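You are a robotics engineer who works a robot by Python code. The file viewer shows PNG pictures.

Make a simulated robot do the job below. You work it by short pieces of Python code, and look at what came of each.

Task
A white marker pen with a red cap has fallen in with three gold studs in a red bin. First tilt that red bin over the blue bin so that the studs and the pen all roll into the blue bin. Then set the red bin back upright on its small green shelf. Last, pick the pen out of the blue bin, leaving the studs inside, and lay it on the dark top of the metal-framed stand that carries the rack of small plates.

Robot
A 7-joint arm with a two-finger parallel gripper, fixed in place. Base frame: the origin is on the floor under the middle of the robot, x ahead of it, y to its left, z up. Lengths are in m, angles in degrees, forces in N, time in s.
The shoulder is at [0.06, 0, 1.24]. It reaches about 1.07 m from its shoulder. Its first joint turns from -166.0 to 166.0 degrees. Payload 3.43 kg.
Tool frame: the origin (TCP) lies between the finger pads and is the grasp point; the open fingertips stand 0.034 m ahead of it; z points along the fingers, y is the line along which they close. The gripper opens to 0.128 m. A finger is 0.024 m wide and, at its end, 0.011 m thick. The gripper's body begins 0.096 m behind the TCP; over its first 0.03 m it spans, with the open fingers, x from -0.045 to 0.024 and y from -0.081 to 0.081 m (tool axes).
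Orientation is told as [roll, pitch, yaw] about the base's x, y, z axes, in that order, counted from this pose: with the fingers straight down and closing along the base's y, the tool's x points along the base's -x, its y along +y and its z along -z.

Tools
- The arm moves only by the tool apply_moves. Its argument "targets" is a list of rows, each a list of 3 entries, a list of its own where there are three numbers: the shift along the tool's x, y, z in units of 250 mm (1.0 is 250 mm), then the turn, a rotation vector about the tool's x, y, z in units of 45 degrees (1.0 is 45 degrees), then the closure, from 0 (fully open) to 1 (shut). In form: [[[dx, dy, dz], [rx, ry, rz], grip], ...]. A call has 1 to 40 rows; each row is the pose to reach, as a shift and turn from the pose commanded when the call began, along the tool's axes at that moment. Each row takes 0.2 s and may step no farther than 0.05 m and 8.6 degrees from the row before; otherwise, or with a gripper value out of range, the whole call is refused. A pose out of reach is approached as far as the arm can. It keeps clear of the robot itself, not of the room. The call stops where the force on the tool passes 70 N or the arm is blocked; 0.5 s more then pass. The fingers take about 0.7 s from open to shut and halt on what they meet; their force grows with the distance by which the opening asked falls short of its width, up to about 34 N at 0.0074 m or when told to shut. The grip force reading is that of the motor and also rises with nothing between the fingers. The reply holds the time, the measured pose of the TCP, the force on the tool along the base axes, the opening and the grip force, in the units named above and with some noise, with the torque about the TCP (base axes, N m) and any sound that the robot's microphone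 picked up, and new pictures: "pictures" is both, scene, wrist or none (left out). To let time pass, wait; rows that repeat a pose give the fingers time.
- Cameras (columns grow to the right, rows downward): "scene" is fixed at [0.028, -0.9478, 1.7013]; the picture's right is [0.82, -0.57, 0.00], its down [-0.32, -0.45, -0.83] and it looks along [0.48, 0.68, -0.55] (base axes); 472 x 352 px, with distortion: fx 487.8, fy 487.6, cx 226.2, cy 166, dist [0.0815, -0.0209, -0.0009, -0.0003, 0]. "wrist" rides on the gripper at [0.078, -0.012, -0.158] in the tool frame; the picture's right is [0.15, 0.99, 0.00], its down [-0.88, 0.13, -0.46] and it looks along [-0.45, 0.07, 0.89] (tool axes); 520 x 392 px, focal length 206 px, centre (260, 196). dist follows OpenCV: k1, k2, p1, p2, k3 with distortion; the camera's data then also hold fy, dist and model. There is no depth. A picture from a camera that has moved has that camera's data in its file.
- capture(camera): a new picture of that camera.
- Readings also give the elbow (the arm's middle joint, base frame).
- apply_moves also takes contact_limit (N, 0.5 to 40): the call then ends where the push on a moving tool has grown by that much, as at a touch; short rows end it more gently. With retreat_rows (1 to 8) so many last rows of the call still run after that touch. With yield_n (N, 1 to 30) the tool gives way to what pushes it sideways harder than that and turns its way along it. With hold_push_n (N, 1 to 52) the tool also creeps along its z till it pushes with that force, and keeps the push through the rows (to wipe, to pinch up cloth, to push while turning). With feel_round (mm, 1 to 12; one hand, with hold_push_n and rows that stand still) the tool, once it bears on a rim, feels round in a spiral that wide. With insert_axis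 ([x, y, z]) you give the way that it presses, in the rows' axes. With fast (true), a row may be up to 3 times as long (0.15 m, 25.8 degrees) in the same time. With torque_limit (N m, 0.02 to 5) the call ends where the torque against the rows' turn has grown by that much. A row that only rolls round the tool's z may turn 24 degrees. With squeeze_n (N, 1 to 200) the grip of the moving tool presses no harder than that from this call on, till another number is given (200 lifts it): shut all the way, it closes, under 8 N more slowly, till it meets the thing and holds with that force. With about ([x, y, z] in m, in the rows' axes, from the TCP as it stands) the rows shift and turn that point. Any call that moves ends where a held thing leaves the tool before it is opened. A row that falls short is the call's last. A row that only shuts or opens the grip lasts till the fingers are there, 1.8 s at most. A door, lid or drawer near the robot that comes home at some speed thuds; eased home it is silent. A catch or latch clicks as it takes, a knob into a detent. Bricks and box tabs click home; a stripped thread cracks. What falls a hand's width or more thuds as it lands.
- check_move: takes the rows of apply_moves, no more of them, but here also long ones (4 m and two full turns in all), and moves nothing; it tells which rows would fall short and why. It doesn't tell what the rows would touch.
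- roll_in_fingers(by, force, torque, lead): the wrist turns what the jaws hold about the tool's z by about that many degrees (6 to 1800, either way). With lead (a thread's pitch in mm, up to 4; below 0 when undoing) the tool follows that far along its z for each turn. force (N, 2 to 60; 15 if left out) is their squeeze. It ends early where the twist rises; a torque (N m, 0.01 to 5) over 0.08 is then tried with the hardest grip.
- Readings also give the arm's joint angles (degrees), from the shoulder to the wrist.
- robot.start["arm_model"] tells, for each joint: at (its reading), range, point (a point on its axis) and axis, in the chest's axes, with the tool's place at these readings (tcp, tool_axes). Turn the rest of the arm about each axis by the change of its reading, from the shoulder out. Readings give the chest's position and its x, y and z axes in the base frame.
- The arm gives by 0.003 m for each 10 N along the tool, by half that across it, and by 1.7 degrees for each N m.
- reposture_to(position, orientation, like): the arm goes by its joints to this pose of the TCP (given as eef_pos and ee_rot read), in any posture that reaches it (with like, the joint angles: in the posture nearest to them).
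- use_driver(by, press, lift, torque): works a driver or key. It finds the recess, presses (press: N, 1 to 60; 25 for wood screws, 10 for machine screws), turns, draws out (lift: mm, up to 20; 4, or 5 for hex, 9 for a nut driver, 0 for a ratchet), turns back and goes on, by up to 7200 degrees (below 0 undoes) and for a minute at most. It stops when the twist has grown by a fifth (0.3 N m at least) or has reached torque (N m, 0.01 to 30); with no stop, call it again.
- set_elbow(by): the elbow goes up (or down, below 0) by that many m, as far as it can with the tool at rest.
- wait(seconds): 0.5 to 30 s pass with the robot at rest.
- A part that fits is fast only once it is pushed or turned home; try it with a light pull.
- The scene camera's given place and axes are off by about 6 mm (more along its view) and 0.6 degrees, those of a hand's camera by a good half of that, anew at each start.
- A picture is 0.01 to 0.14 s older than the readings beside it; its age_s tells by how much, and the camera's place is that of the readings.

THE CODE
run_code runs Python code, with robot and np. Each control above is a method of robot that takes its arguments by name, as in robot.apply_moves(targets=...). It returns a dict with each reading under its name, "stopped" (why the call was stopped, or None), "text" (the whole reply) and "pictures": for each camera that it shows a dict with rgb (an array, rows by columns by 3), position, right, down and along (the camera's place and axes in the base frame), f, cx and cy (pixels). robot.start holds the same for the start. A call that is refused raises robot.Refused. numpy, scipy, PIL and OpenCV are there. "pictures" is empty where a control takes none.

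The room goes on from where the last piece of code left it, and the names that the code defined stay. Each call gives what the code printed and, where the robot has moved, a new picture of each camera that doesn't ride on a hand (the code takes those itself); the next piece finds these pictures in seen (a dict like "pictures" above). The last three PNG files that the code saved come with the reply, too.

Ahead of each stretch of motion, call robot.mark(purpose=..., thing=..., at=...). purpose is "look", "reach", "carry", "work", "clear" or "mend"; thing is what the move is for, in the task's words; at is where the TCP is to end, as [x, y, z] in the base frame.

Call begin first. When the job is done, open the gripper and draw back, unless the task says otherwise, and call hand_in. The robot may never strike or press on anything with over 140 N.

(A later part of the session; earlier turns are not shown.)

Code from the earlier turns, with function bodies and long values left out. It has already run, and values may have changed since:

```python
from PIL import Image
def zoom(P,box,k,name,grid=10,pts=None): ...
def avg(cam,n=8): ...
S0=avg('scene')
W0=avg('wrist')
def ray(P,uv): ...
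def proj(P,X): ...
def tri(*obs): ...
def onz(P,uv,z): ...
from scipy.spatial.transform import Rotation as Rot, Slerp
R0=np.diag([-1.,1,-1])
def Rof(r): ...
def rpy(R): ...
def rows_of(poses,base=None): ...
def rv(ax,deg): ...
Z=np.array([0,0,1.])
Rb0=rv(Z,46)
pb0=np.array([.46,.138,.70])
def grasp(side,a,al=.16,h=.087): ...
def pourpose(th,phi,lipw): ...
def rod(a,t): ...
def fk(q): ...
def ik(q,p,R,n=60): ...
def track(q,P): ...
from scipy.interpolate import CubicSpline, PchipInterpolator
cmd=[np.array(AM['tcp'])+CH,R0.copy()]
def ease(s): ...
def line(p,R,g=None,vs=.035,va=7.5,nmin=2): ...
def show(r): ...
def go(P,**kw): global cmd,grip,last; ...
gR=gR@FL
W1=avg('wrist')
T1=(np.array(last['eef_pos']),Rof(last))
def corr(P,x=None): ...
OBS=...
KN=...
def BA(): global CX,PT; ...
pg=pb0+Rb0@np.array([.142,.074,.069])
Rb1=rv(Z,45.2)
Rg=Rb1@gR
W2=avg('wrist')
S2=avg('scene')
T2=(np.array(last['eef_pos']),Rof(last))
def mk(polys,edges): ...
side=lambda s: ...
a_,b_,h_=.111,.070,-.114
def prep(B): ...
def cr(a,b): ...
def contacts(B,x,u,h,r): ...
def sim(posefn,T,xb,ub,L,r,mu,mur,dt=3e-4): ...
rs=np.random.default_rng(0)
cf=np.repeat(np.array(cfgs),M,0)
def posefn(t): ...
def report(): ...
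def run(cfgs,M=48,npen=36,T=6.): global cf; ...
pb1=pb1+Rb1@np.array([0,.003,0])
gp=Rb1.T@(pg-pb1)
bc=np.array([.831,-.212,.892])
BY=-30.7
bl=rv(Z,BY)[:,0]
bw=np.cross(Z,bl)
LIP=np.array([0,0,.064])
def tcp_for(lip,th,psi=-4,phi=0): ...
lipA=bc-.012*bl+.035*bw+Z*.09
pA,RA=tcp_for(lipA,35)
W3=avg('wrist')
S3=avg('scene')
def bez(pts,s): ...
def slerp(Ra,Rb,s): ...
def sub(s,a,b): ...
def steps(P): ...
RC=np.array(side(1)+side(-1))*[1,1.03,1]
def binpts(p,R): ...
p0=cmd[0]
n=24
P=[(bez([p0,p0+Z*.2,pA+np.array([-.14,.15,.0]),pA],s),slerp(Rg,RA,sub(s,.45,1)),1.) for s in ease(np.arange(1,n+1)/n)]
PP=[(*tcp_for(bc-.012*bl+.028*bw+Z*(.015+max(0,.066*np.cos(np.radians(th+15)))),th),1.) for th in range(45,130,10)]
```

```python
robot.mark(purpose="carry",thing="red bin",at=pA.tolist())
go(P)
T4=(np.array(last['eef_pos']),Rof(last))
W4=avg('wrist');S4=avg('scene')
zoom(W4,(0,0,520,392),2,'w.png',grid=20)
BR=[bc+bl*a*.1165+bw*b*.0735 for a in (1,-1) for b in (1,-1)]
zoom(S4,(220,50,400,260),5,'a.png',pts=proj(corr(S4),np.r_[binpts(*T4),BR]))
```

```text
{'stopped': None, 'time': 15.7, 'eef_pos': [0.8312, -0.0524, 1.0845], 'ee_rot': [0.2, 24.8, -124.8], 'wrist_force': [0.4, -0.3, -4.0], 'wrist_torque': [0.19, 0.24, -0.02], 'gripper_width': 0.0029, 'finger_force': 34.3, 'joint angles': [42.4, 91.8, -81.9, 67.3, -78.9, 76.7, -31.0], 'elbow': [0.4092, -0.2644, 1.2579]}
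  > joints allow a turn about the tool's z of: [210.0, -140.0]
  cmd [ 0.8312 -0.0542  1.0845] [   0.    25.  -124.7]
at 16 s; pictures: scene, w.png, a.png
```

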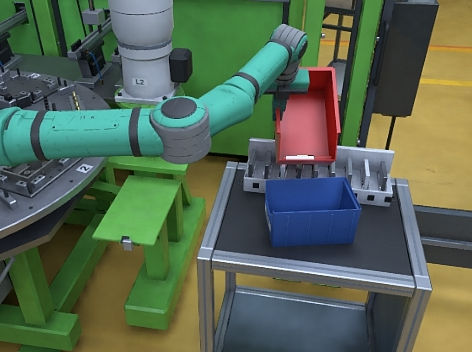

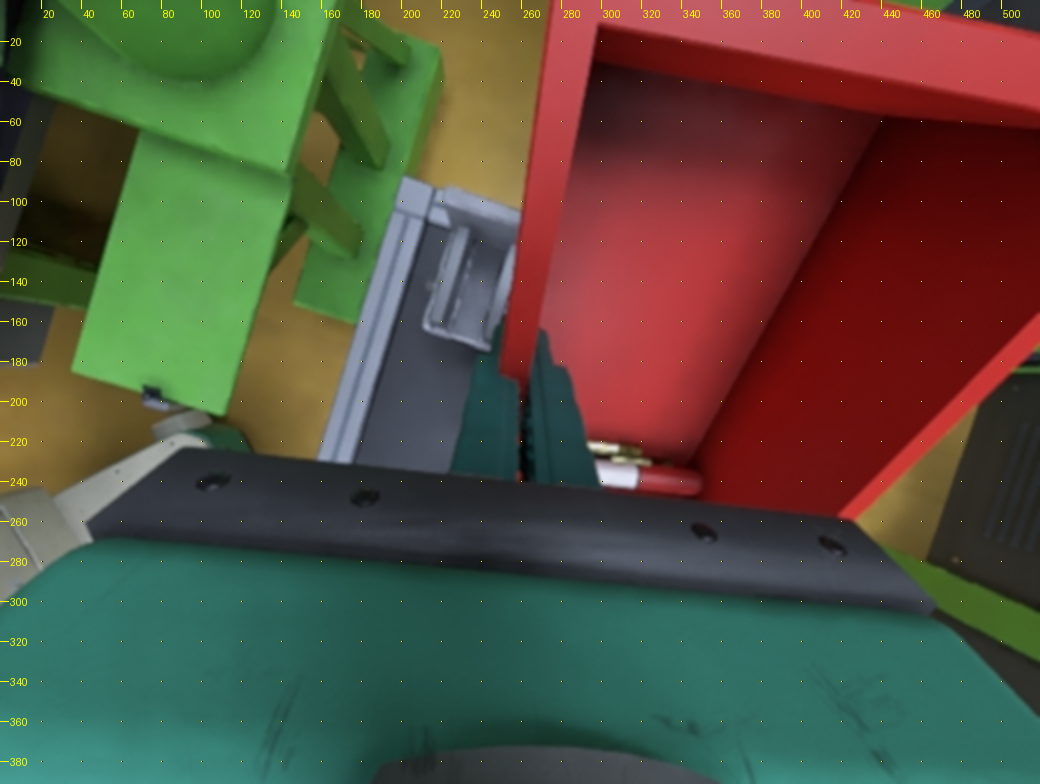

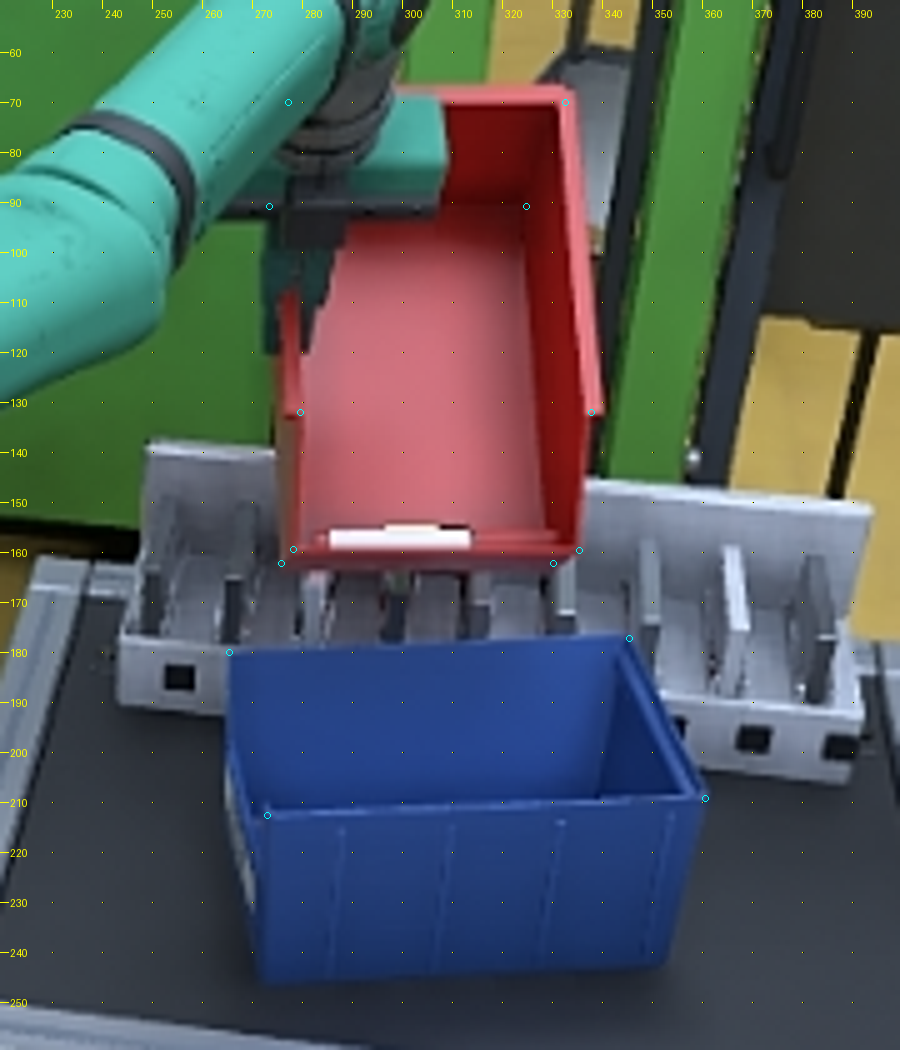

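```python
zoom(W4,(20,60,260,230),5,'w.png')
def run(cfgs,M=60,npen=48,T=6.):
    global cf
    N=len(cfgs)*M;cf=np.repeat(np.array(cfgs,float),M,0);ispen=np.tile(np.arange(M)<npen,len(cfgs))
    cf[:,1:3]+=rs.normal(0,.004,(N,2));cf[:,0]+=rs.normal(0,1.,N)
    L=np.where(ispen,rs.uniform(.134,.142,N),.046);r=np.where(ispen,.0087,.0047);mu=rs.uniform(.3,.8,N);mur=10**rs.uniform(-4.3,-3.1,N)
    ang=np.pi/2+rs.normal(0,.01,N);ub=np.c_[np.cos(ang),np.sin(ang),0*ang]
    xb=np.c_[np.where(ispen,.028,.04),np.where(ispen,0,rs.uniform(-.045,.03,N)),r+.0036]
    Rp=Rot.from_euler('z',cf[:,3:4],degrees=True).as_matrix()
    def pf(t):
        th=np.interp(t,[0,1,4,9],[35,70,112,112]);ph=cf[:,0]*min(1,t/1.)
        R=Rp@rv([1,0,0],th)@Rot.from_euler('z',(90-ph)[:,None],degrees=True).as_matrix()
        lip=np.c_[cf[:,1],cf[:,2],cf[:,4]+.078*np.abs(np.sin(np.radians(cf[:,0])))+max(0,.066*np.cos(np.radians(th+15)))]
        return lip-R@np.array([0,0,.064]),R
    x,u,v=sim(pf,T,xb,ub,L,r,mu,mur)
    ins=(np.abs(x[:,0])<a_)&(np.abs(x[:,1])<b_)&(x[:,2]<-.02)
    for i,c_ in enumerate(cfgs):
        s=slice(i*M,i*M+npen);cl=np.minimum(a_-np.abs(x[s,0]),b_-np.abs(x[s,1]))
        an=(np.degrees(np.arctan2(u[s,1],u[s,0]))+90)%180-90
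        print(c_,'pen',ins[s].mean().round(2),'stud',ins[i*M+npen:i*M+M].mean().round(2),'free',(cl>.025).mean().round(2),'y',np.percentile(x[s,1],[15,50,85]).round(3),'x',np.percentile(x[s,0],[15,50,85]).round(3),'ang',np.percentile(an,[15,50,85]).round())
run([(0,-.012,.045,0,.015),(0,-.012,.03,-4,.015),(0,-.012,.0,0,.015),(0,-.012,.03,-20,.015),(0,-.025,.03,20,.015),(0,-.03,.02,30,.015),(0,0,.02,-30,.015),(15,-.012,.045,0,.015),(-15,-.012,.045,0,.015),(15,-.02,.03,20,.015),(-15,-.02,.03,20,.015),(0,-.035,.01,40,.015)])
```

```text
(0, -0.012, 0.045, 0, 0.015) pen 1.0 stud 1.0 free 0.23 y [-0.059 -0.055 -0.043] x [-0.017 -0.012 -0.007] ang [-0. -0.  0.]
(0, -0.012, 0.03, -4, 0.015) pen 1.0 stud 1.0 free 0.06 y [-0.06  -0.059 -0.056] x [-0.024 -0.019 -0.013] ang [-4. -0. -0.]
(0, -0.012, 0.0, 0, 0.015) pen 1.0 stud 1.0 free 0.38 y [-0.059 -0.051 -0.04 ] x [-0.018 -0.014 -0.009] ang [-0. -0.  0.]
(0, -0.012, 0.03, -20, 0.015) pen 1.0 stud 1.0 free 0.92 y [-0.044 -0.041 -0.039] x [-0.043 -0.039 -0.036] ang [-20. -18. -14.]
(0, -0.025, 0.03, 20, 0.015) pen 1.0 stud 1.0 free 0.9 y [-0.044 -0.042 -0.041] x [-0.003  0.002  0.009] ang [15. 17. 18.]
(0, -0.03, 0.02, 30, 0.015) pen 1.0 stud 1.0 free 0.96 y [-0.042 -0.038 -0.035] x [-0.001  0.004  0.011] ang [17. 20. 24.]
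(0, 0, 0.02, -30, 0.015) pen 1.0 stud 1.0 free 0.92 y [-0.043 -0.038 -0.033] x [-0.042 -0.036 -0.03 ] ang [-27. -21. -16.]
(15, -0.012, 0.045, 0, 0.015) pen 1.0 stud 1.0 free 0.08 y [-0.059 -0.059 -0.057] x [-0.019 -0.016 -0.011] ang [-0. -0.  0.]
(-15, -0.012, 0.045, 0, 0.015) pen 1.0 stud 1.0 free 0.04 y [-0.059 -0.059 -0.058] x [-0.014 -0.009 -0.004] ang [-0.  0.  0.]
(15, -0.02, 0.03, 20, 0.015) pen 1.0 stud 1.0 free 0.79 y [-0.045 -0.044 -0.041] x [-0.001  0.004  0.007] ang [13. 15. 18.]
(-15, -0.02, 0.03, 20, 0.015) pen 1.0 stud 1.0 free 0.9 y [-0.044 -0.043 -0.041] x [0.007 0.011 0.014] ang [15. 16. 19.]
(0, -0.035, 0.01, 40, 0.015) pen 1.0 stud 1.0 free 1.0 y [-0.034 -0.031 -0.029] x [-0.004  0.001  0.009] ang [25. 27. 31.]
at 16 s; pictures: w.png
```

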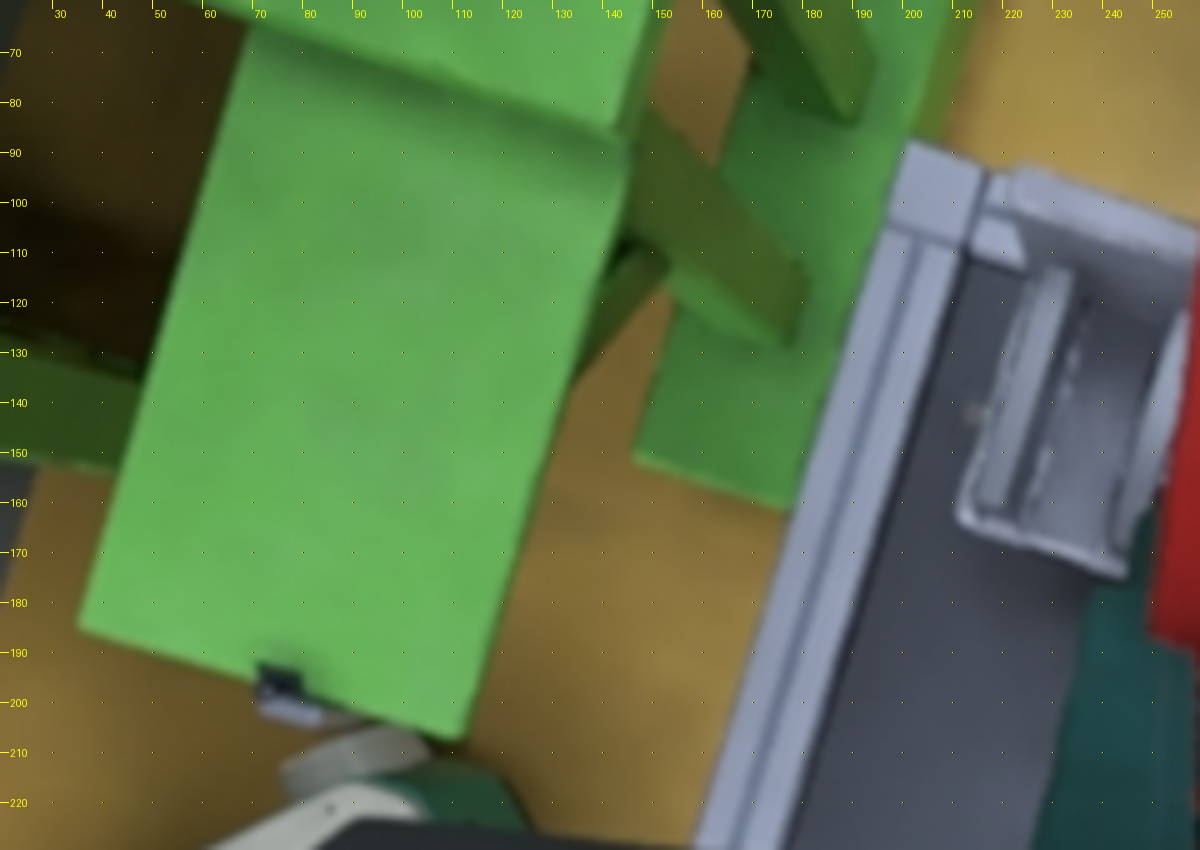

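```python
OBS['shelfL'].append((W4,(35,184.7)));OBS['shelfR'].append((W4,(111.8,207.5)))
OBS['standBL']=[(S0,(227,160.8)),(W4,(201,87))]
OBS['rackLt']=[(S0,(243.5,177.7)),(W4,(210.5,164))]
OBS['rackTop']=[(S0,(249,137.5)),(W4,(223,91.7))]
KN.append((S2,(130.5,190.3),T2[0]+T2[1]@np.array([0,.0065,.034]),1.))
for uv,X in [((293.7,167.5),(.012,.0317,.034)),((226.5,158.3),(.012,-.0317,.034))]: KN.append((W1,uv,T1[0]+T1[1]@np.array(X),1.5))
BA()
for k in ['standBL','standFL','standFLin','blue bl','rackL','rackLt','rackTop','shelfL','shelfR','rimL end']: print(k,PT[k])
zt=PT['blue bl'][2]
print(onz(corr(W1),(495,235),zt),onz(corr(S0),(353,242.5),zt))
for z in [.885,0.892,.9]:
  print(z,[onz(corr(S0),uv,z)[:2] for uv in [(272.5,212.3),(361,209),(344.7,176.3),(265.5,180.3)]])
for z in [.3,.5,.7]: print('round',onz(W0,(57,10),z),onz(W0,(30,55),z),onz(W1,(290,233),z))
lipP=bc+.005*bl+.016*bw
def pour(th):
    s=sub(th,35,68)
    lip=lipA+(lipP-lipA)*s
    lip[2]=bc[2]+.016+max(0,.066*np.cos(np.radians(th+15)))+(1-s)*(.09-.016-.066*np.cos(np.radians(50)))
    return (*tcp_for(lip,th,-4-21*s),1.)
ths=PchipInterpolator([0,1,12,27,29],[35,36.2,70,104,106])(np.arange(1,30))
P=[pour(t) for t in ths];print(steps(P))
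print(robot.check_move(targets=rows_of(P+[pour(115),pour(125)]))['text'])
track(np.array(last['joint angles']),P[4::6]+[pour(125)])
for p,R,g in P[::3]: print(binpts(p,R)[:,2].min().round(3),end=' ')
```

```text
[ 0.0012  0.0018 -0.0225 -0.0072  0.0026 -0.0056  0.0006  0.003   0.0045
 -0.0032  0.0053  0.0044] 0.5938603625776298 [ 0.6299 -0.0573  0.8239 -0.0238  0.1602  0.0004 -0.1981  0.0067  0.8964
  0.1013]
standBL [0.8361 0.1962 0.777 ]
standFL [ 0.5007 -0.1415  0.7746]
standFLin [ 0.5531 -0.14    0.7776]
blue bl [ 0.6956 -0.222   0.7739]
rackL [0.7809 0.0278 0.7747]
rackLt [0.7796 0.0269 0.8267]
rackTop [0.8611 0.1088 0.9056]
shelfL [0.3328 0.2114 0.6754]
shelfR [0.4737 0.0705 0.6747]
rimL end [0.4457 0.2402 0.7924]
[ 0.7656 -0.1016  0.7739] [ 0.8915 -0.3369  0.7739]
0.885 [array([ 0.6988, -0.2103]), array([ 0.9032, -0.3325]), array([ 0.9795, -0.2007]), array([ 0.7749, -0.0855])]
0.892 [array([ 0.693 , -0.2167]), array([ 0.8957, -0.3378]), array([ 0.9713, -0.2072]), array([ 0.7685, -0.0929])]
0.9 [array([ 0.6864, -0.224 ]), array([ 0.8871, -0.3439]), array([ 0.962 , -0.2145]), array([ 0.7612, -0.1014])]
round [ 0.155  -0.4455  0.3   ] [ 0.3266 -0.6022  0.3   ] [ 0.2289 -0.3396  0.3   ]
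round [ 0.1857 -0.2877  0.5   ] [ 0.3246 -0.4145  0.5   ] [ 0.3238 -0.1441  0.5   ]
round [ 0.2165 -0.1299  0.7   ] [ 0.3226 -0.2268  0.7   ] [0.4188 0.0515 0.7   ]
(np.float64(0.010352174157176548), np.float64(4.9161157452731254))
every row is in reach
    [ 50.  87. -79.  75. -80.  67. -28.] 0.0 [ 0.37 -0.31  1.22] [ 0.73 -0.19  1.28]
    [ 63.  75. -79.  90. -93.  44. -15.] 0.0 [ 0.28 -0.36  1.13] [ 0.65 -0.24  1.19]
    [ 72.  62. -77.  95. -88.  35. -30.] 0.0 [ 0.22 -0.36  1.04] [ 0.59 -0.28  1.12]
    [ 76.  48. -71.  96. -76.  35. -53.] 0.0 [ 0.18 -0.31  0.96] [ 0.56 -0.31  1.05]
    [ 76.  39. -65.  94. -67.  39. -68.] 0.0 [ 0.17 -0.27  0.91] [ 0.54 -0.32  1.01]
    [ 69.  26. -50.  84. -46.  51. -96.] 0.0 [ 0.17 -0.19  0.86] [ 0.53 -0.32  0.9 ]
0.941 0.936 0.922 0.91 0.908 0.908 0.908 0.908 0.908 0.908
at 16 s; pictures: scene
```

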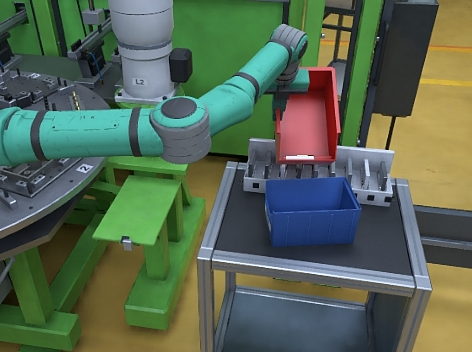

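```python
bc=np.array([.832,-.214,.892]);lipP=bc+.005*bl+.016*bw
P=[pour(t) for t in ths]
robot.mark(purpose="work",thing="red bin over the blue bin",at=P[-1][0].tolist())
go(P)
T5=(np.array(last['eef_pos']),Rof(last))
W5=avg('wrist');S5=avg('scene')
zoom(W5,(0,0,520,392),2,'w.png',grid=20)
zoom(S5,(200,70,400,270),5,'a.png',pts=proj(corr(S5),binpts(*T5)))
```

```text
{'stopped': None, 'time': 21.8, 'eef_pos': [0.7468, -0.1778, 1.0319], 'ee_rot': [-177.0, 84.0, 37.3], 'wrist_force': [-0.5, 0.6, -2.9], 'wrist_torque': [0.06, 0.22, 0.0], 'gripper_width': 0.0029, 'finger_force': 34.0, 'joint angles': [75.4, 39.0, -64.1, 93.5, -67.4, 39.2, -67.1], 'elbow': [0.1694, -0.2699, 0.9133]}
  > joints allow a turn about the tool's z of: [340.0, -110.0]
  > heard: thud, thud
  cmd [ 0.7478 -0.1777  1.032 ] [-180.    84.    34.3]
at 22 s; pictures: scene, w.png, a.png
```

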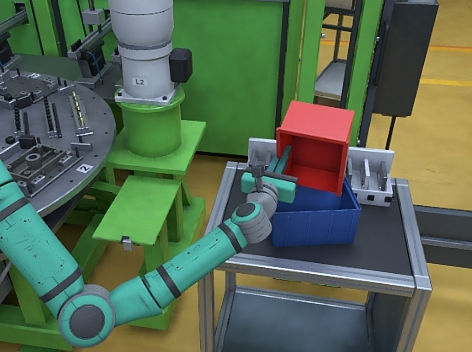

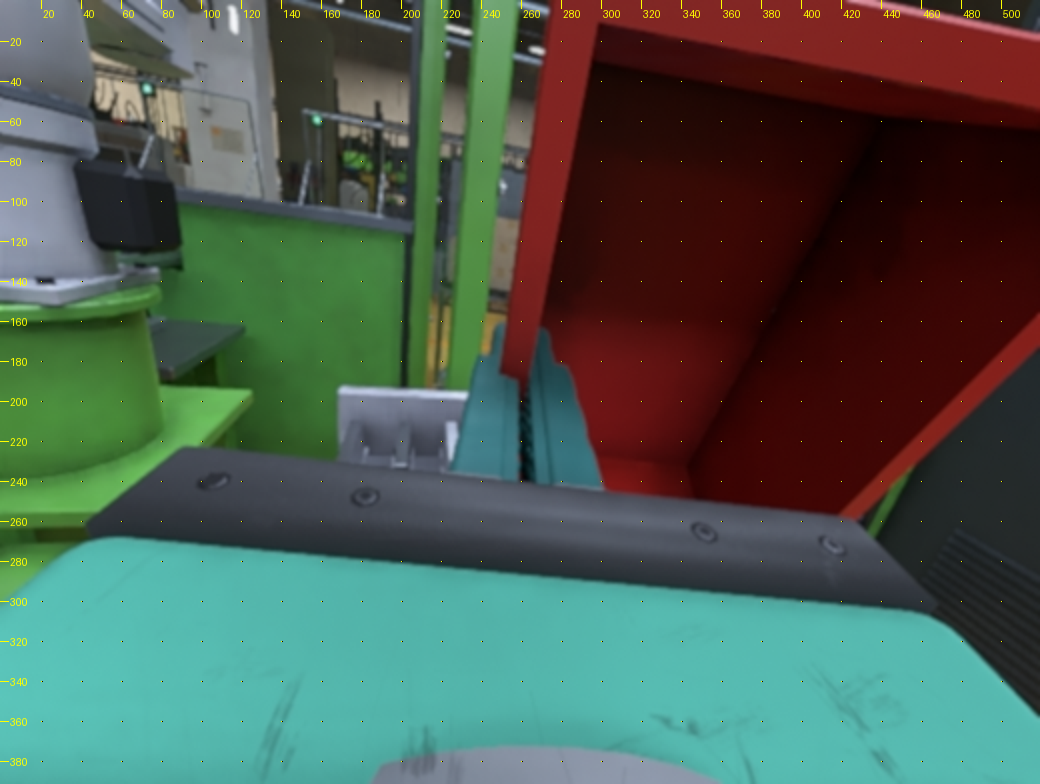

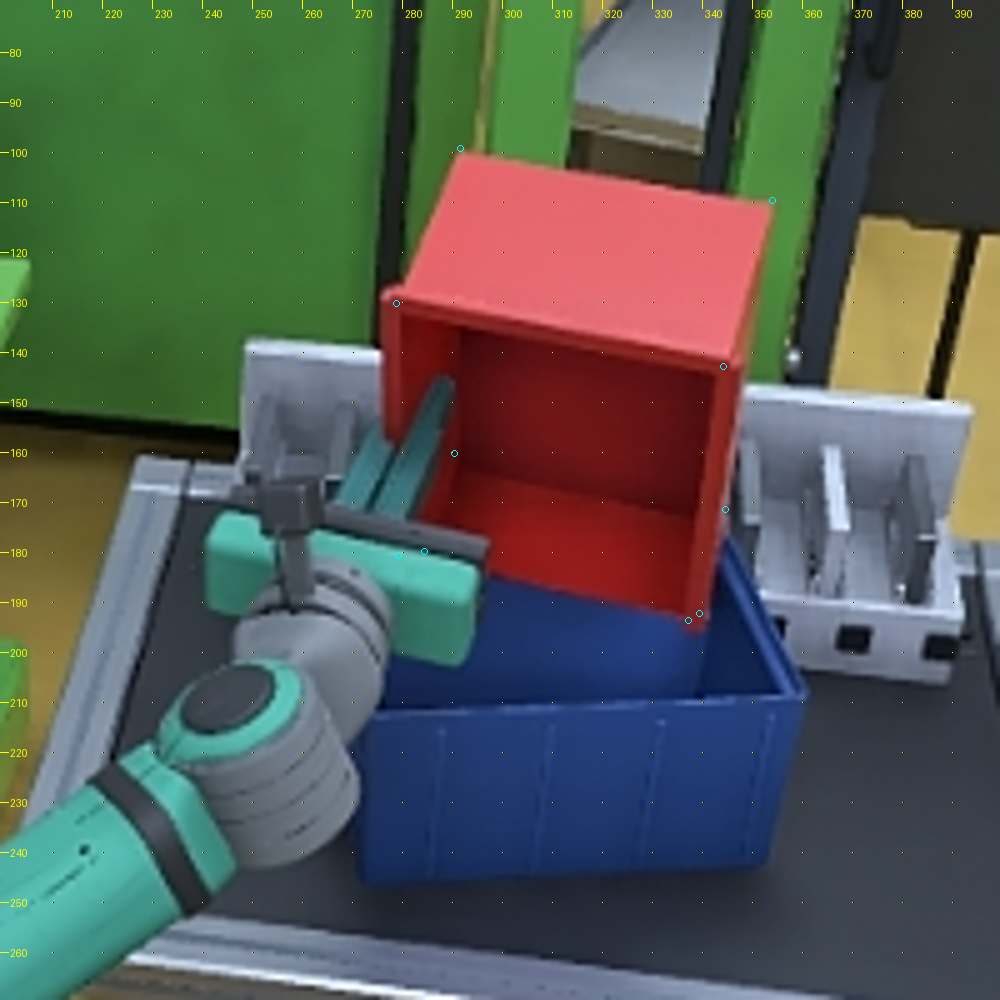

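```python
def boxd(X,c,yaw,hx,hy,top):
    q=(X-np.r_[c,0])@rv(Z,yaw);d=np.c_[np.abs(q[:,0])-hx,np.abs(q[:,1])-hy,X[:,2]-top]
    return (np.linalg.norm(np.maximum(d,0),axis=1)+np.minimum(d.max(1),0)).min()
def dense(B): return np.concatenate([np.linspace(a,b,12) for i,a in enumerate(B) for b in B[:i]])
ped=(pb0+Rb0@np.array([.44,.07,0]))[:2]
def clear(p,R):
    X=dense(binpts(p,R))
    return np.round([boxd(X,bc[:2],BY,.117,.074,.893),boxd(X,[.98,-.088],-45,.23,.065,.907),boxd(X,[.88,-.184],-45,.3,.24,.778),np.linalg.norm(X[:,:2]-ped,axis=1).min()-.125,boxd(X,(pb0+Rb0@np.array([.1,.46,0]))[:2],46,.3,.3,.83)],3)
pset=pg+Rb1[:,1]*.015
p0,Ra=cmd;pe=pset+Z*.01;n=34
P=[(bez([p0,p0+np.array([0,.07,.11]),pe+np.array([0,-.03,.36]),pe+Z*.13,pe],s),slerp(Ra,Rg,sub(t,0,.62)),1.) for t in np.arange(1,n+1)/n for s in [ease(t)]]
print(steps(P))
for p,R,g in P[::2]: print(p.round(3),clear(p,R))
print(robot.check_move(targets=rows_of(P))['text'])
q=track(np.array(last['joint angles']),P[3::5])
```

```text
(np.float64(0.0387050615382953), np.float64(7.564647661588165))
[ 0.748 -0.177  1.033] [0.015 0.056 0.13  0.5   0.596]
[ 0.747 -0.171  1.041] [0.018 0.058 0.133 0.497 0.592]
[ 0.743 -0.155  1.055] [0.026 0.066 0.141 0.486 0.581]
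[ 0.732 -0.128  1.072] [0.039 0.079 0.153 0.445 0.553]
[ 0.712 -0.086  1.086] [0.047 0.098 0.16  0.389 0.511]
[ 0.683 -0.032  1.094] [0.056 0.112 0.166 0.322 0.457]
[0.648 0.031 1.092] [0.069 0.117 0.172 0.252 0.388]
[0.61  0.097 1.079] [0.121 0.099 0.175 0.187 0.318]
[0.574 0.158 1.053] [0.172 0.1   0.166 0.136 0.251]
[0.544 0.21  1.016] [0.221 0.138 0.156 0.103 0.189]
[0.521 0.249 0.972] [0.263 0.18  0.149 0.084 0.133]
[0.507 0.276 0.926] [0.292 0.209 0.147 0.072 0.095]
[0.499 0.291 0.881] [0.308 0.225 0.153 0.066 0.078]
[0.496 0.298 0.842] [0.315 0.233 0.16  0.063 0.071]
[0.495 0.301 0.811] [0.318 0.236 0.162 0.062 0.068]
[0.495 0.302 0.791] [0.319 0.236 0.163 0.061 0.067]
[0.495 0.302 0.78 ] [0.319 0.236 0.163 0.061 0.067]
every row is in reach
    [ 78.  48. -71.  99. -78.  37. -50.] 0.0 [ 0.17 -0.32  0.96] [ 0.54 -0.31  1.07]
    [ 73.  76. -79. 111. -99.  50.  -4.] 0.0 [ 0.22 -0.39  1.14] [ 0.55 -0.21  1.23]
    [ 51.  97. -83. 114. -89.  78.  22.] 0.0 [ 0.36 -0.31  1.3 ] [0.57 0.02 1.33]
    [ 24.  98. -93. 107. -79.  90.  36.] 0.0 [ 0.47 -0.14  1.3 ] [0.56 0.23 1.27]
    [  13.   90. -102.  103.  -86.   86.   44.] 0.0 [ 0.49 -0.06  1.23] [0.53 0.32 1.15]
    [  10.   83. -108.   98.  -93.   81.   44.] 0.0 [ 0.49 -0.04  1.17] [0.53 0.33 1.06]
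    [   9.   81. -110.   96.  -95.   79.   43.] 0.0 [ 0.49 -0.03  1.16] [0.53 0.33 1.03]
at 22 s; pictures: scene
```

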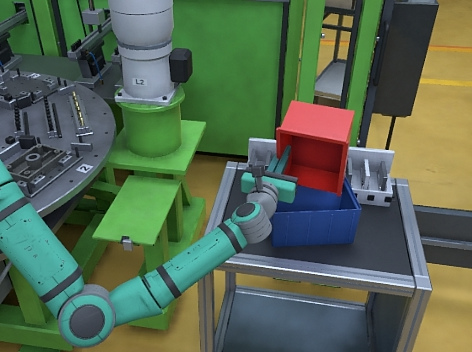

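```python
robot.mark(purpose="carry",thing="red bin",at=pset.tolist())
r=go(P)
if not r['stopped']:
    r=go([(pset+Z*d,Rg,1.) for d in (.006,.003,.001,-.001,-.002)],contact_limit=4)
W6=avg('wrist');S6=avg('scene')
Image.fromarray(np.hstack([W2['rgb'],W6['rgb']])).resize((1560,588)).save('w.png')
zoom(S6,(85,120,205,260),7,'a.png')
print(np.mean([robot.capture(camera='wrist').get('wrist_force',[0,0,0]) for i in range(8)],0))
```

```text
{'stopped': None, 'time': 29.0, 'eef_pos': [0.495, 0.3015, 0.7794], 'ee_rot': [-0.1, -9.8, -134.8], 'wrist_force': [0.0, 0.4, -2.7], 'wrist_torque': [0.12, 0.14, 0.0], 'gripper_width': 0.0029, 'finger_force': 33.6, 'joint angles': [8.8, 81.8, -110.9, 95.9, -93.7, 77.3, 43.3], 'elbow': [0.4898, -0.0272, 1.1651]}
  > joints allow a turn about the tool's z of: [130.0, -210.0]
  cmd [0.4948 0.3021 0.779 ] [   0.   -10.  -134.8]
{'stopped': "stopped in row 5: the force on the tool changed by as much as was asked; the commanded pose now lies on the row's line, as far along as the tool got", 'time': 30.8, 'eef_pos': [0.495, 0.303, 0.7685], 'ee_rot': [0.0, -9.7, -134.8], 'wrist_force': [0.3, 0.4, -2.1], 'wrist_torque': [0.07, 0.14, -0.01], 'gripper_width': 0.0029, 'finger_force': 34.0, 'joint angles': [8.4, 81.0, -111.5, 95.2, -94.4, 76.7, 43.2], 'elbow': [0.4858, -0.026, 1.1602]}
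  > joints allow a turn about the tool's z of: [130.0, -210.0]
  > stopped in row 5: the force on the tool changed by as much as was asked; the commanded pose now lies on the row's line, as far along as the tool got
  cmd [0.495  0.303  0.7685] [   0.    -9.7 -134.8]
[0. 0. 0.]
at 31 s; pictures: scene, w.png, a.png
```

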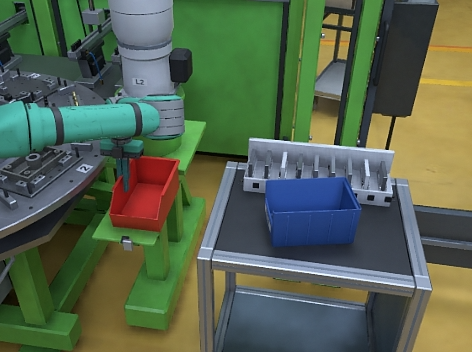

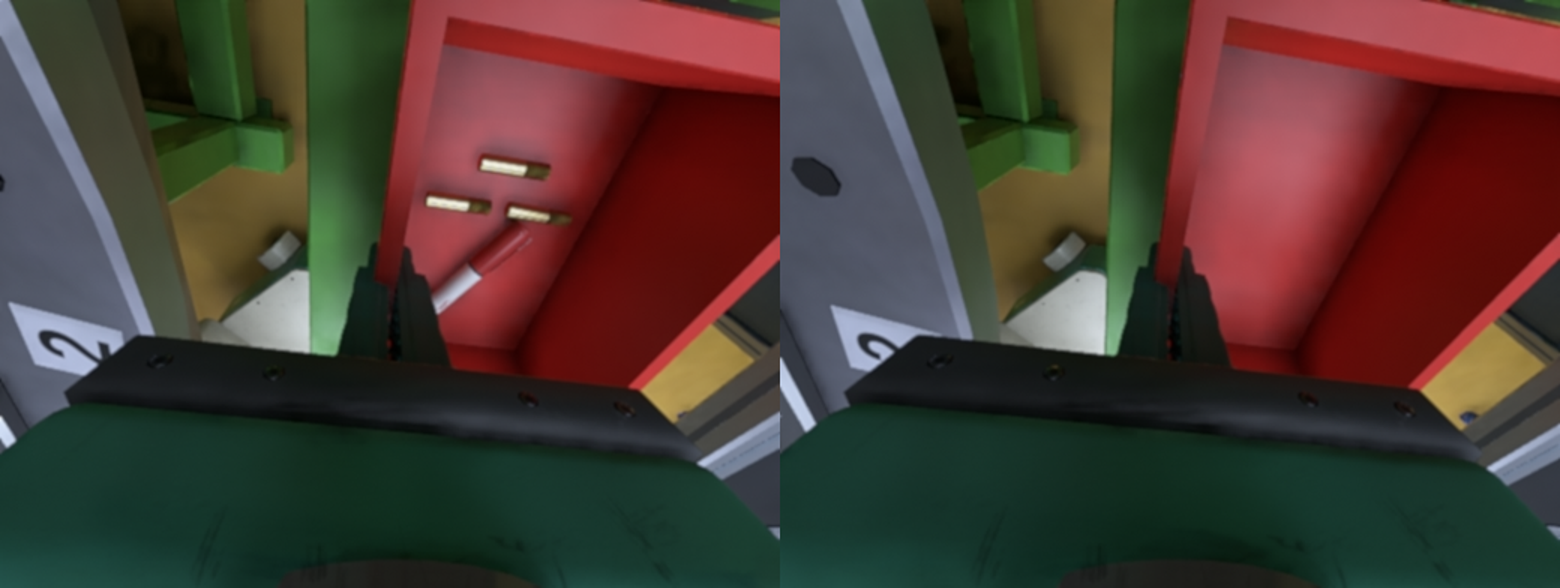

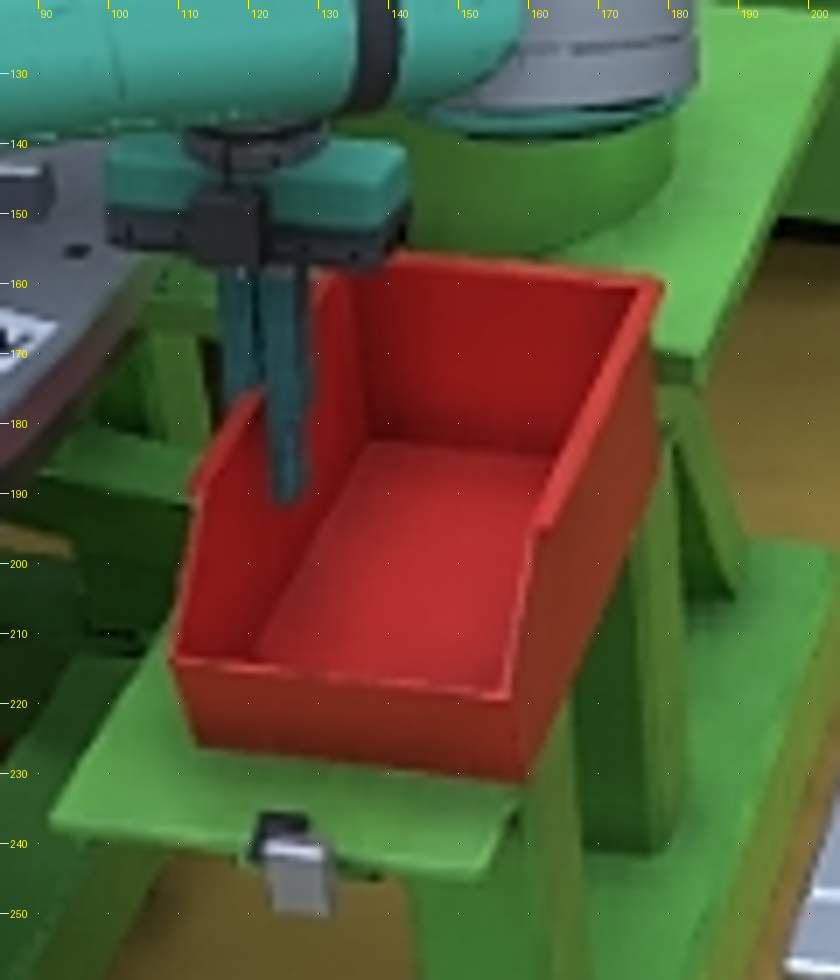

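```python
p0,Ra=cmd;g1=.68
pup=p0+Z*.085
pv=np.array([.785,-.222,.96]);Rv=rv(Z,-52)@R0
n=26
PP=[(bez([p0,p0+Z*.17,p0+np.array([.03,-.05,.27]),pv+np.array([-.07,.12,.05]),pv],s),slerp(Ra,Rv,sub(t,.27,1)),g1) for t in np.arange(1,n+1)/n for s in [ease(t)]]
print(steps(PP))
for p,R,g in PP: print(p.round(3),(Rb1.T@(p-p0)).round(3),boxd((p+.034*R[:,2])[None],bc[:2],BY,.117,.074,.893).round(3))
print(robot.check_move(targets=rows_of(PP))['text'])
```

```text
(np.float64(0.05092640682472298), np.float64(6.5743301314562705))
[0.495 0.303 0.771] [-0.    -0.     0.003] 0.479
[0.495 0.303 0.78 ] [-0.    -0.     0.011] 0.479
[0.495 0.303 0.793] [-0.    -0.001  0.024] 0.478
[0.496 0.302 0.81 ] [-0.    -0.002  0.042] 0.477
[0.497 0.299 0.83 ] [-0.001 -0.004  0.062] 0.475
[0.499 0.295 0.852] [-0.002 -0.009  0.084] 0.47
[0.503 0.288 0.875] [-0.004 -0.016  0.107] 0.462
[0.509 0.278 0.898] [-0.008 -0.028  0.13 ] 0.45
[0.517 0.263 0.92 ] [-0.013 -0.044  0.152] 0.433
[0.528 0.243 0.941] [-0.019 -0.066  0.172] 0.411
[0.542 0.218 0.958] [-0.027 -0.094  0.19 ] 0.383
[0.56  0.186 0.973] [-0.037 -0.128  0.205] 0.349
[0.579 0.15  0.985] [-0.049 -0.168  0.216] 0.311
[0.601 0.11  0.993] [-0.062 -0.212  0.224] 0.268
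[0.625 0.066 0.997] [-0.076 -0.259  0.229] 0.223
[0.65  0.022 0.999] [-0.091 -0.308  0.23 ] 0.178
[ 0.674 -0.022  0.997] [-0.105 -0.356  0.229] 0.136
[ 0.697 -0.065  0.994] [-0.119 -0.402  0.226] 0.101
[ 0.718 -0.103  0.989] [-0.131 -0.444  0.221] 0.073
[ 0.737 -0.136  0.984] [-0.142 -0.481  0.215] 0.057
[ 0.752 -0.164  0.978] [-0.15  -0.512  0.209] 0.051
[ 0.765 -0.186  0.972] [-0.157 -0.536  0.204] 0.045
[ 0.774 -0.202  0.967] [-0.162 -0.554  0.199] 0.04
[ 0.78  -0.214  0.963] [-0.166 -0.566  0.195] 0.036
[ 0.784 -0.22   0.961] [-0.168 -0.573  0.192] 0.034
[ 0.785 -0.222  0.96 ] [-0.168 -0.576  0.192] 0.033
every row is in reach
at 31 s; pictures: scene
```

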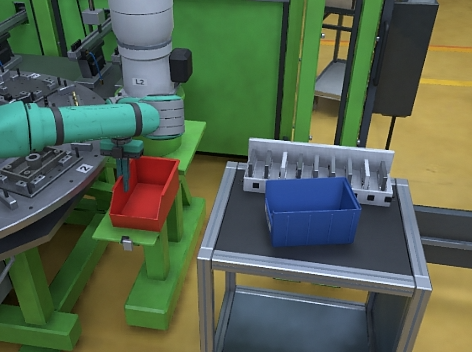

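```python
pup=p0+Z*.08
robot.mark(purpose="clear",thing="red bin",at=pup.tolist())
go([(p0,Ra,g1)]+[(p0+Z*d,Ra,g1) for d in (.008,.03,.058,.08)])
n=24
PP=[(bez([pup,pup+np.array([.02,-.04,.16]),pv+np.array([-.07,.12,.05]),pv],s),slerp(Ra,Rv,sub(t,.1,1)),g1) for t in np.arange(1,n+1)/n for s in [ease(t)]]
print(steps(PP))
robot.mark(purpose="reach",thing="marker pen",at=pv.tolist())
go(PP)
T7=(np.array(last['eef_pos']),Rof(last))
W7=avg('wrist');S7=avg('scene')
zoom(W7,(0,0,520,392),3,'w.png',grid=20)
zoom(S7,(220,90,400,270),5,'a.png')
```

```text
{'stopped': None, 'time': 33.0, 'eef_pos': [0.4938, 0.3008, 0.8493], 'ee_rot': [0.0, -9.8, -134.8], 'wrist_force': [0.6, 0.9, -0.1], 'wrist_torque': [0.01, -0.01, -0.01], 'gripper_width': 0.0408, 'finger_force': 0.1, 'joint angles': [10.1, 87.2, -106.8, 100.2, -88.8, 81.0, 44.6], 'elbow': [0.4934, -0.0375, 1.2066]}
  > joints allow a turn about the tool's z of: [130.0, -210.0]
  cmd [0.495  0.303  0.8485] [   0.    -9.7 -134.8]
(np.float64(0.048079461307565526), np.float64(5.773652285956338))
{'stopped': None, 'time': 38.2, 'eef_pos': [0.7874, -0.2233, 0.9619], 'ee_rot': [-0.1, 0.1, -52.1], 'wrist_force': [-0.1, -0.2, 0.2], 'wrist_torque': [0.0, 0.02, -0.01], 'gripper_width': 0.0408, 'finger_force': 0.0, 'joint angles': [43.5, 91.0, -96.6, 56.8, -85.6, 85.1, -114.9], 'elbow': [0.4019, -0.2734, 1.2434]}
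  > joints allow a turn about the tool's z of: [290.0, -50.0]
  cmd [ 0.785 -0.222  0.96 ] [  0.   0. -52.]
at 38 s; pictures: scene, w.png, a.png
```

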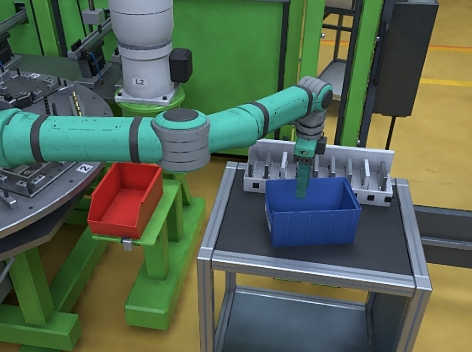

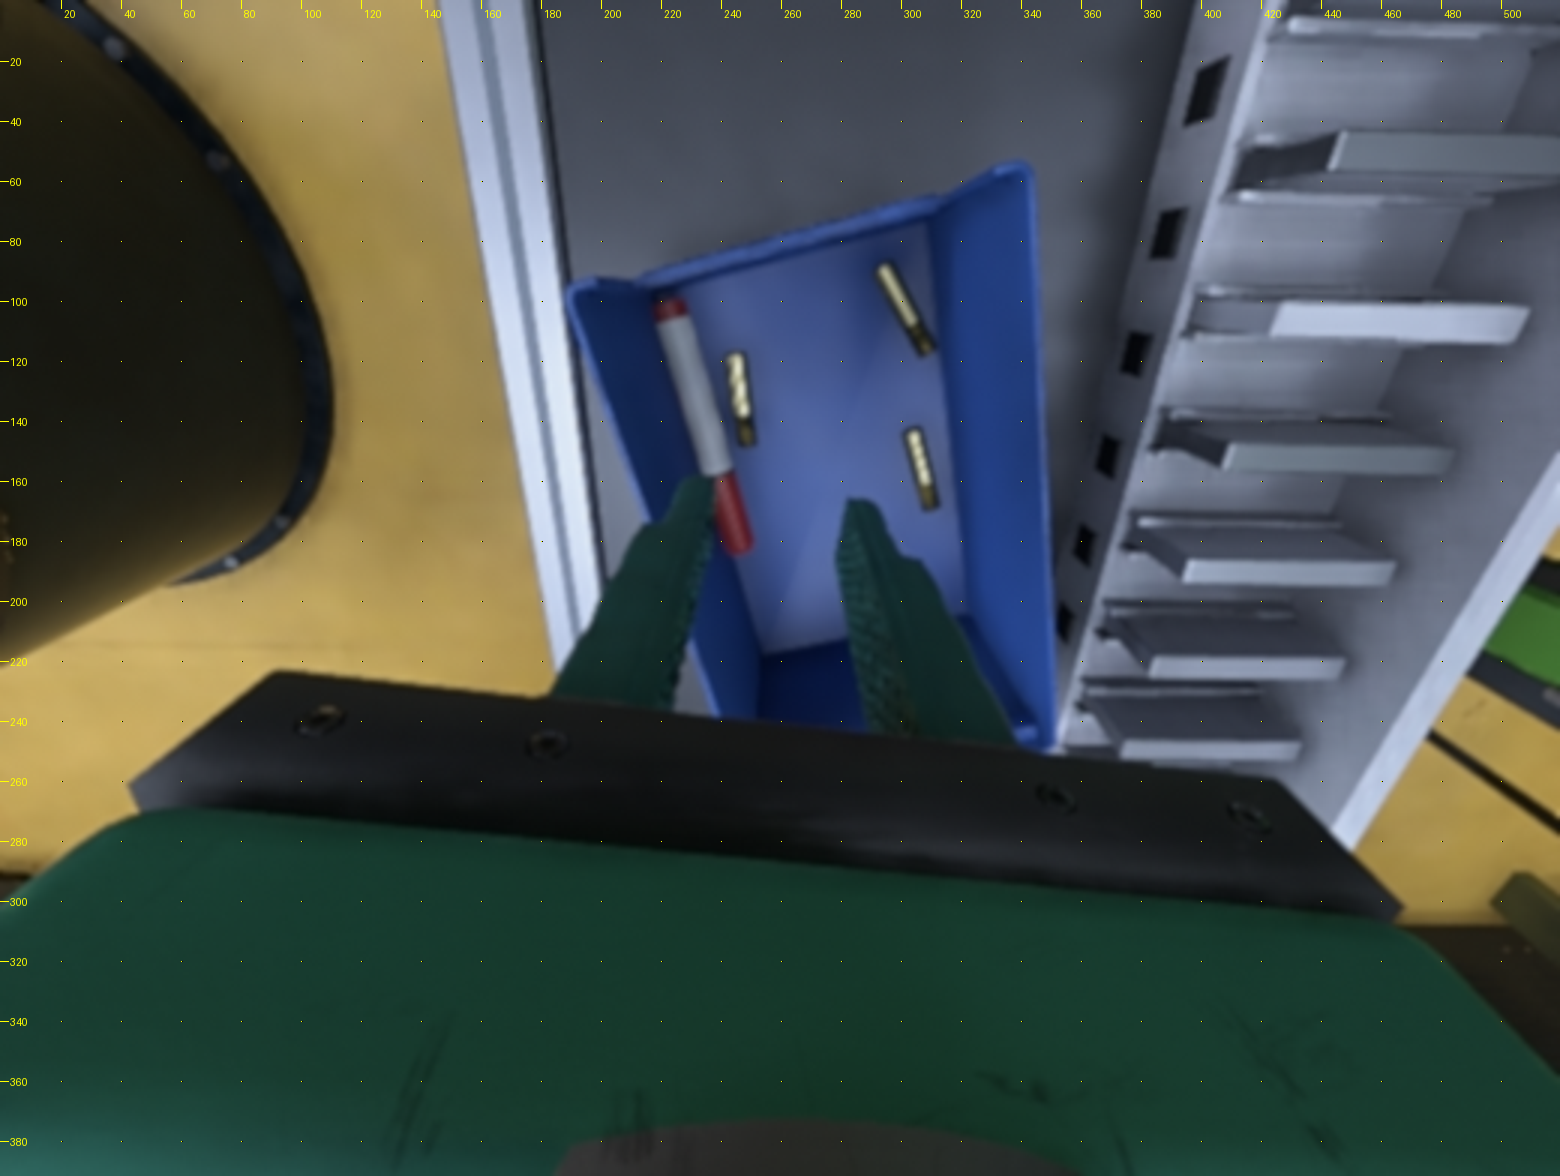

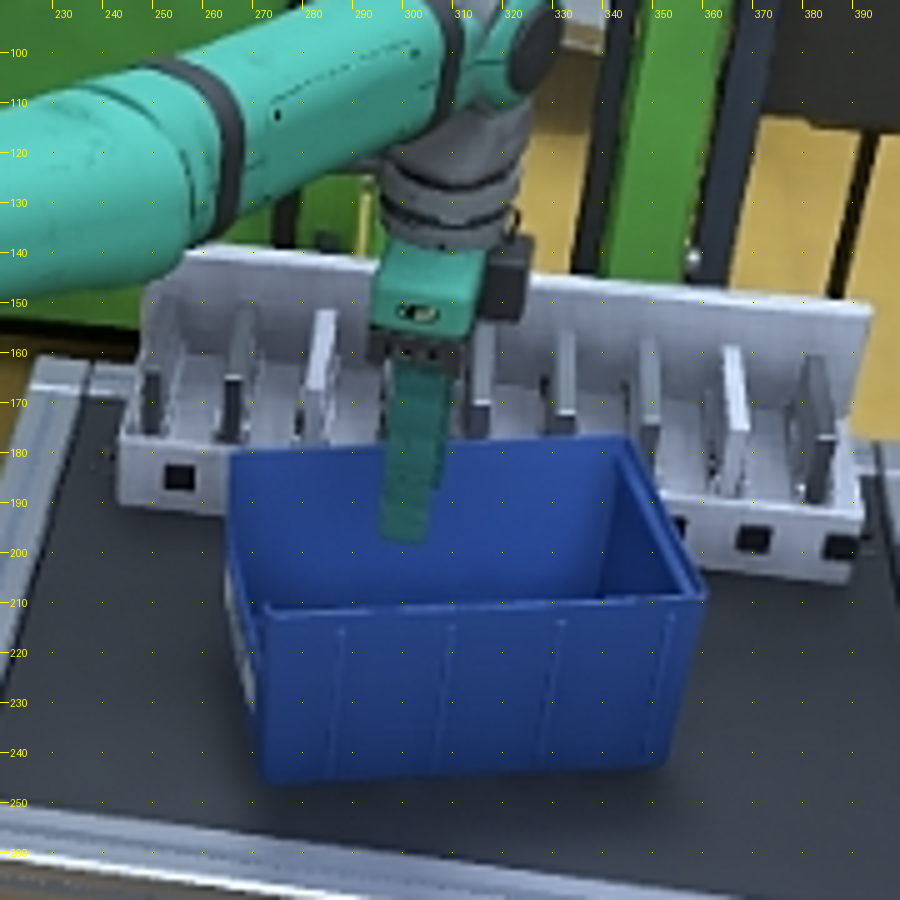

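```python
zoom(W7,(180,45,365,255),6,'w.png')
g=(255*(W7['rgb']/255.)**.65).astype(np.uint8)
zoom(g,(195,85,275,225),9,'a.png')
zoom(S7,(280,150,325,205),16,'b.png',grid=5)
```

```text
at 38 s; pictures: w.png, a.png, b.png
```

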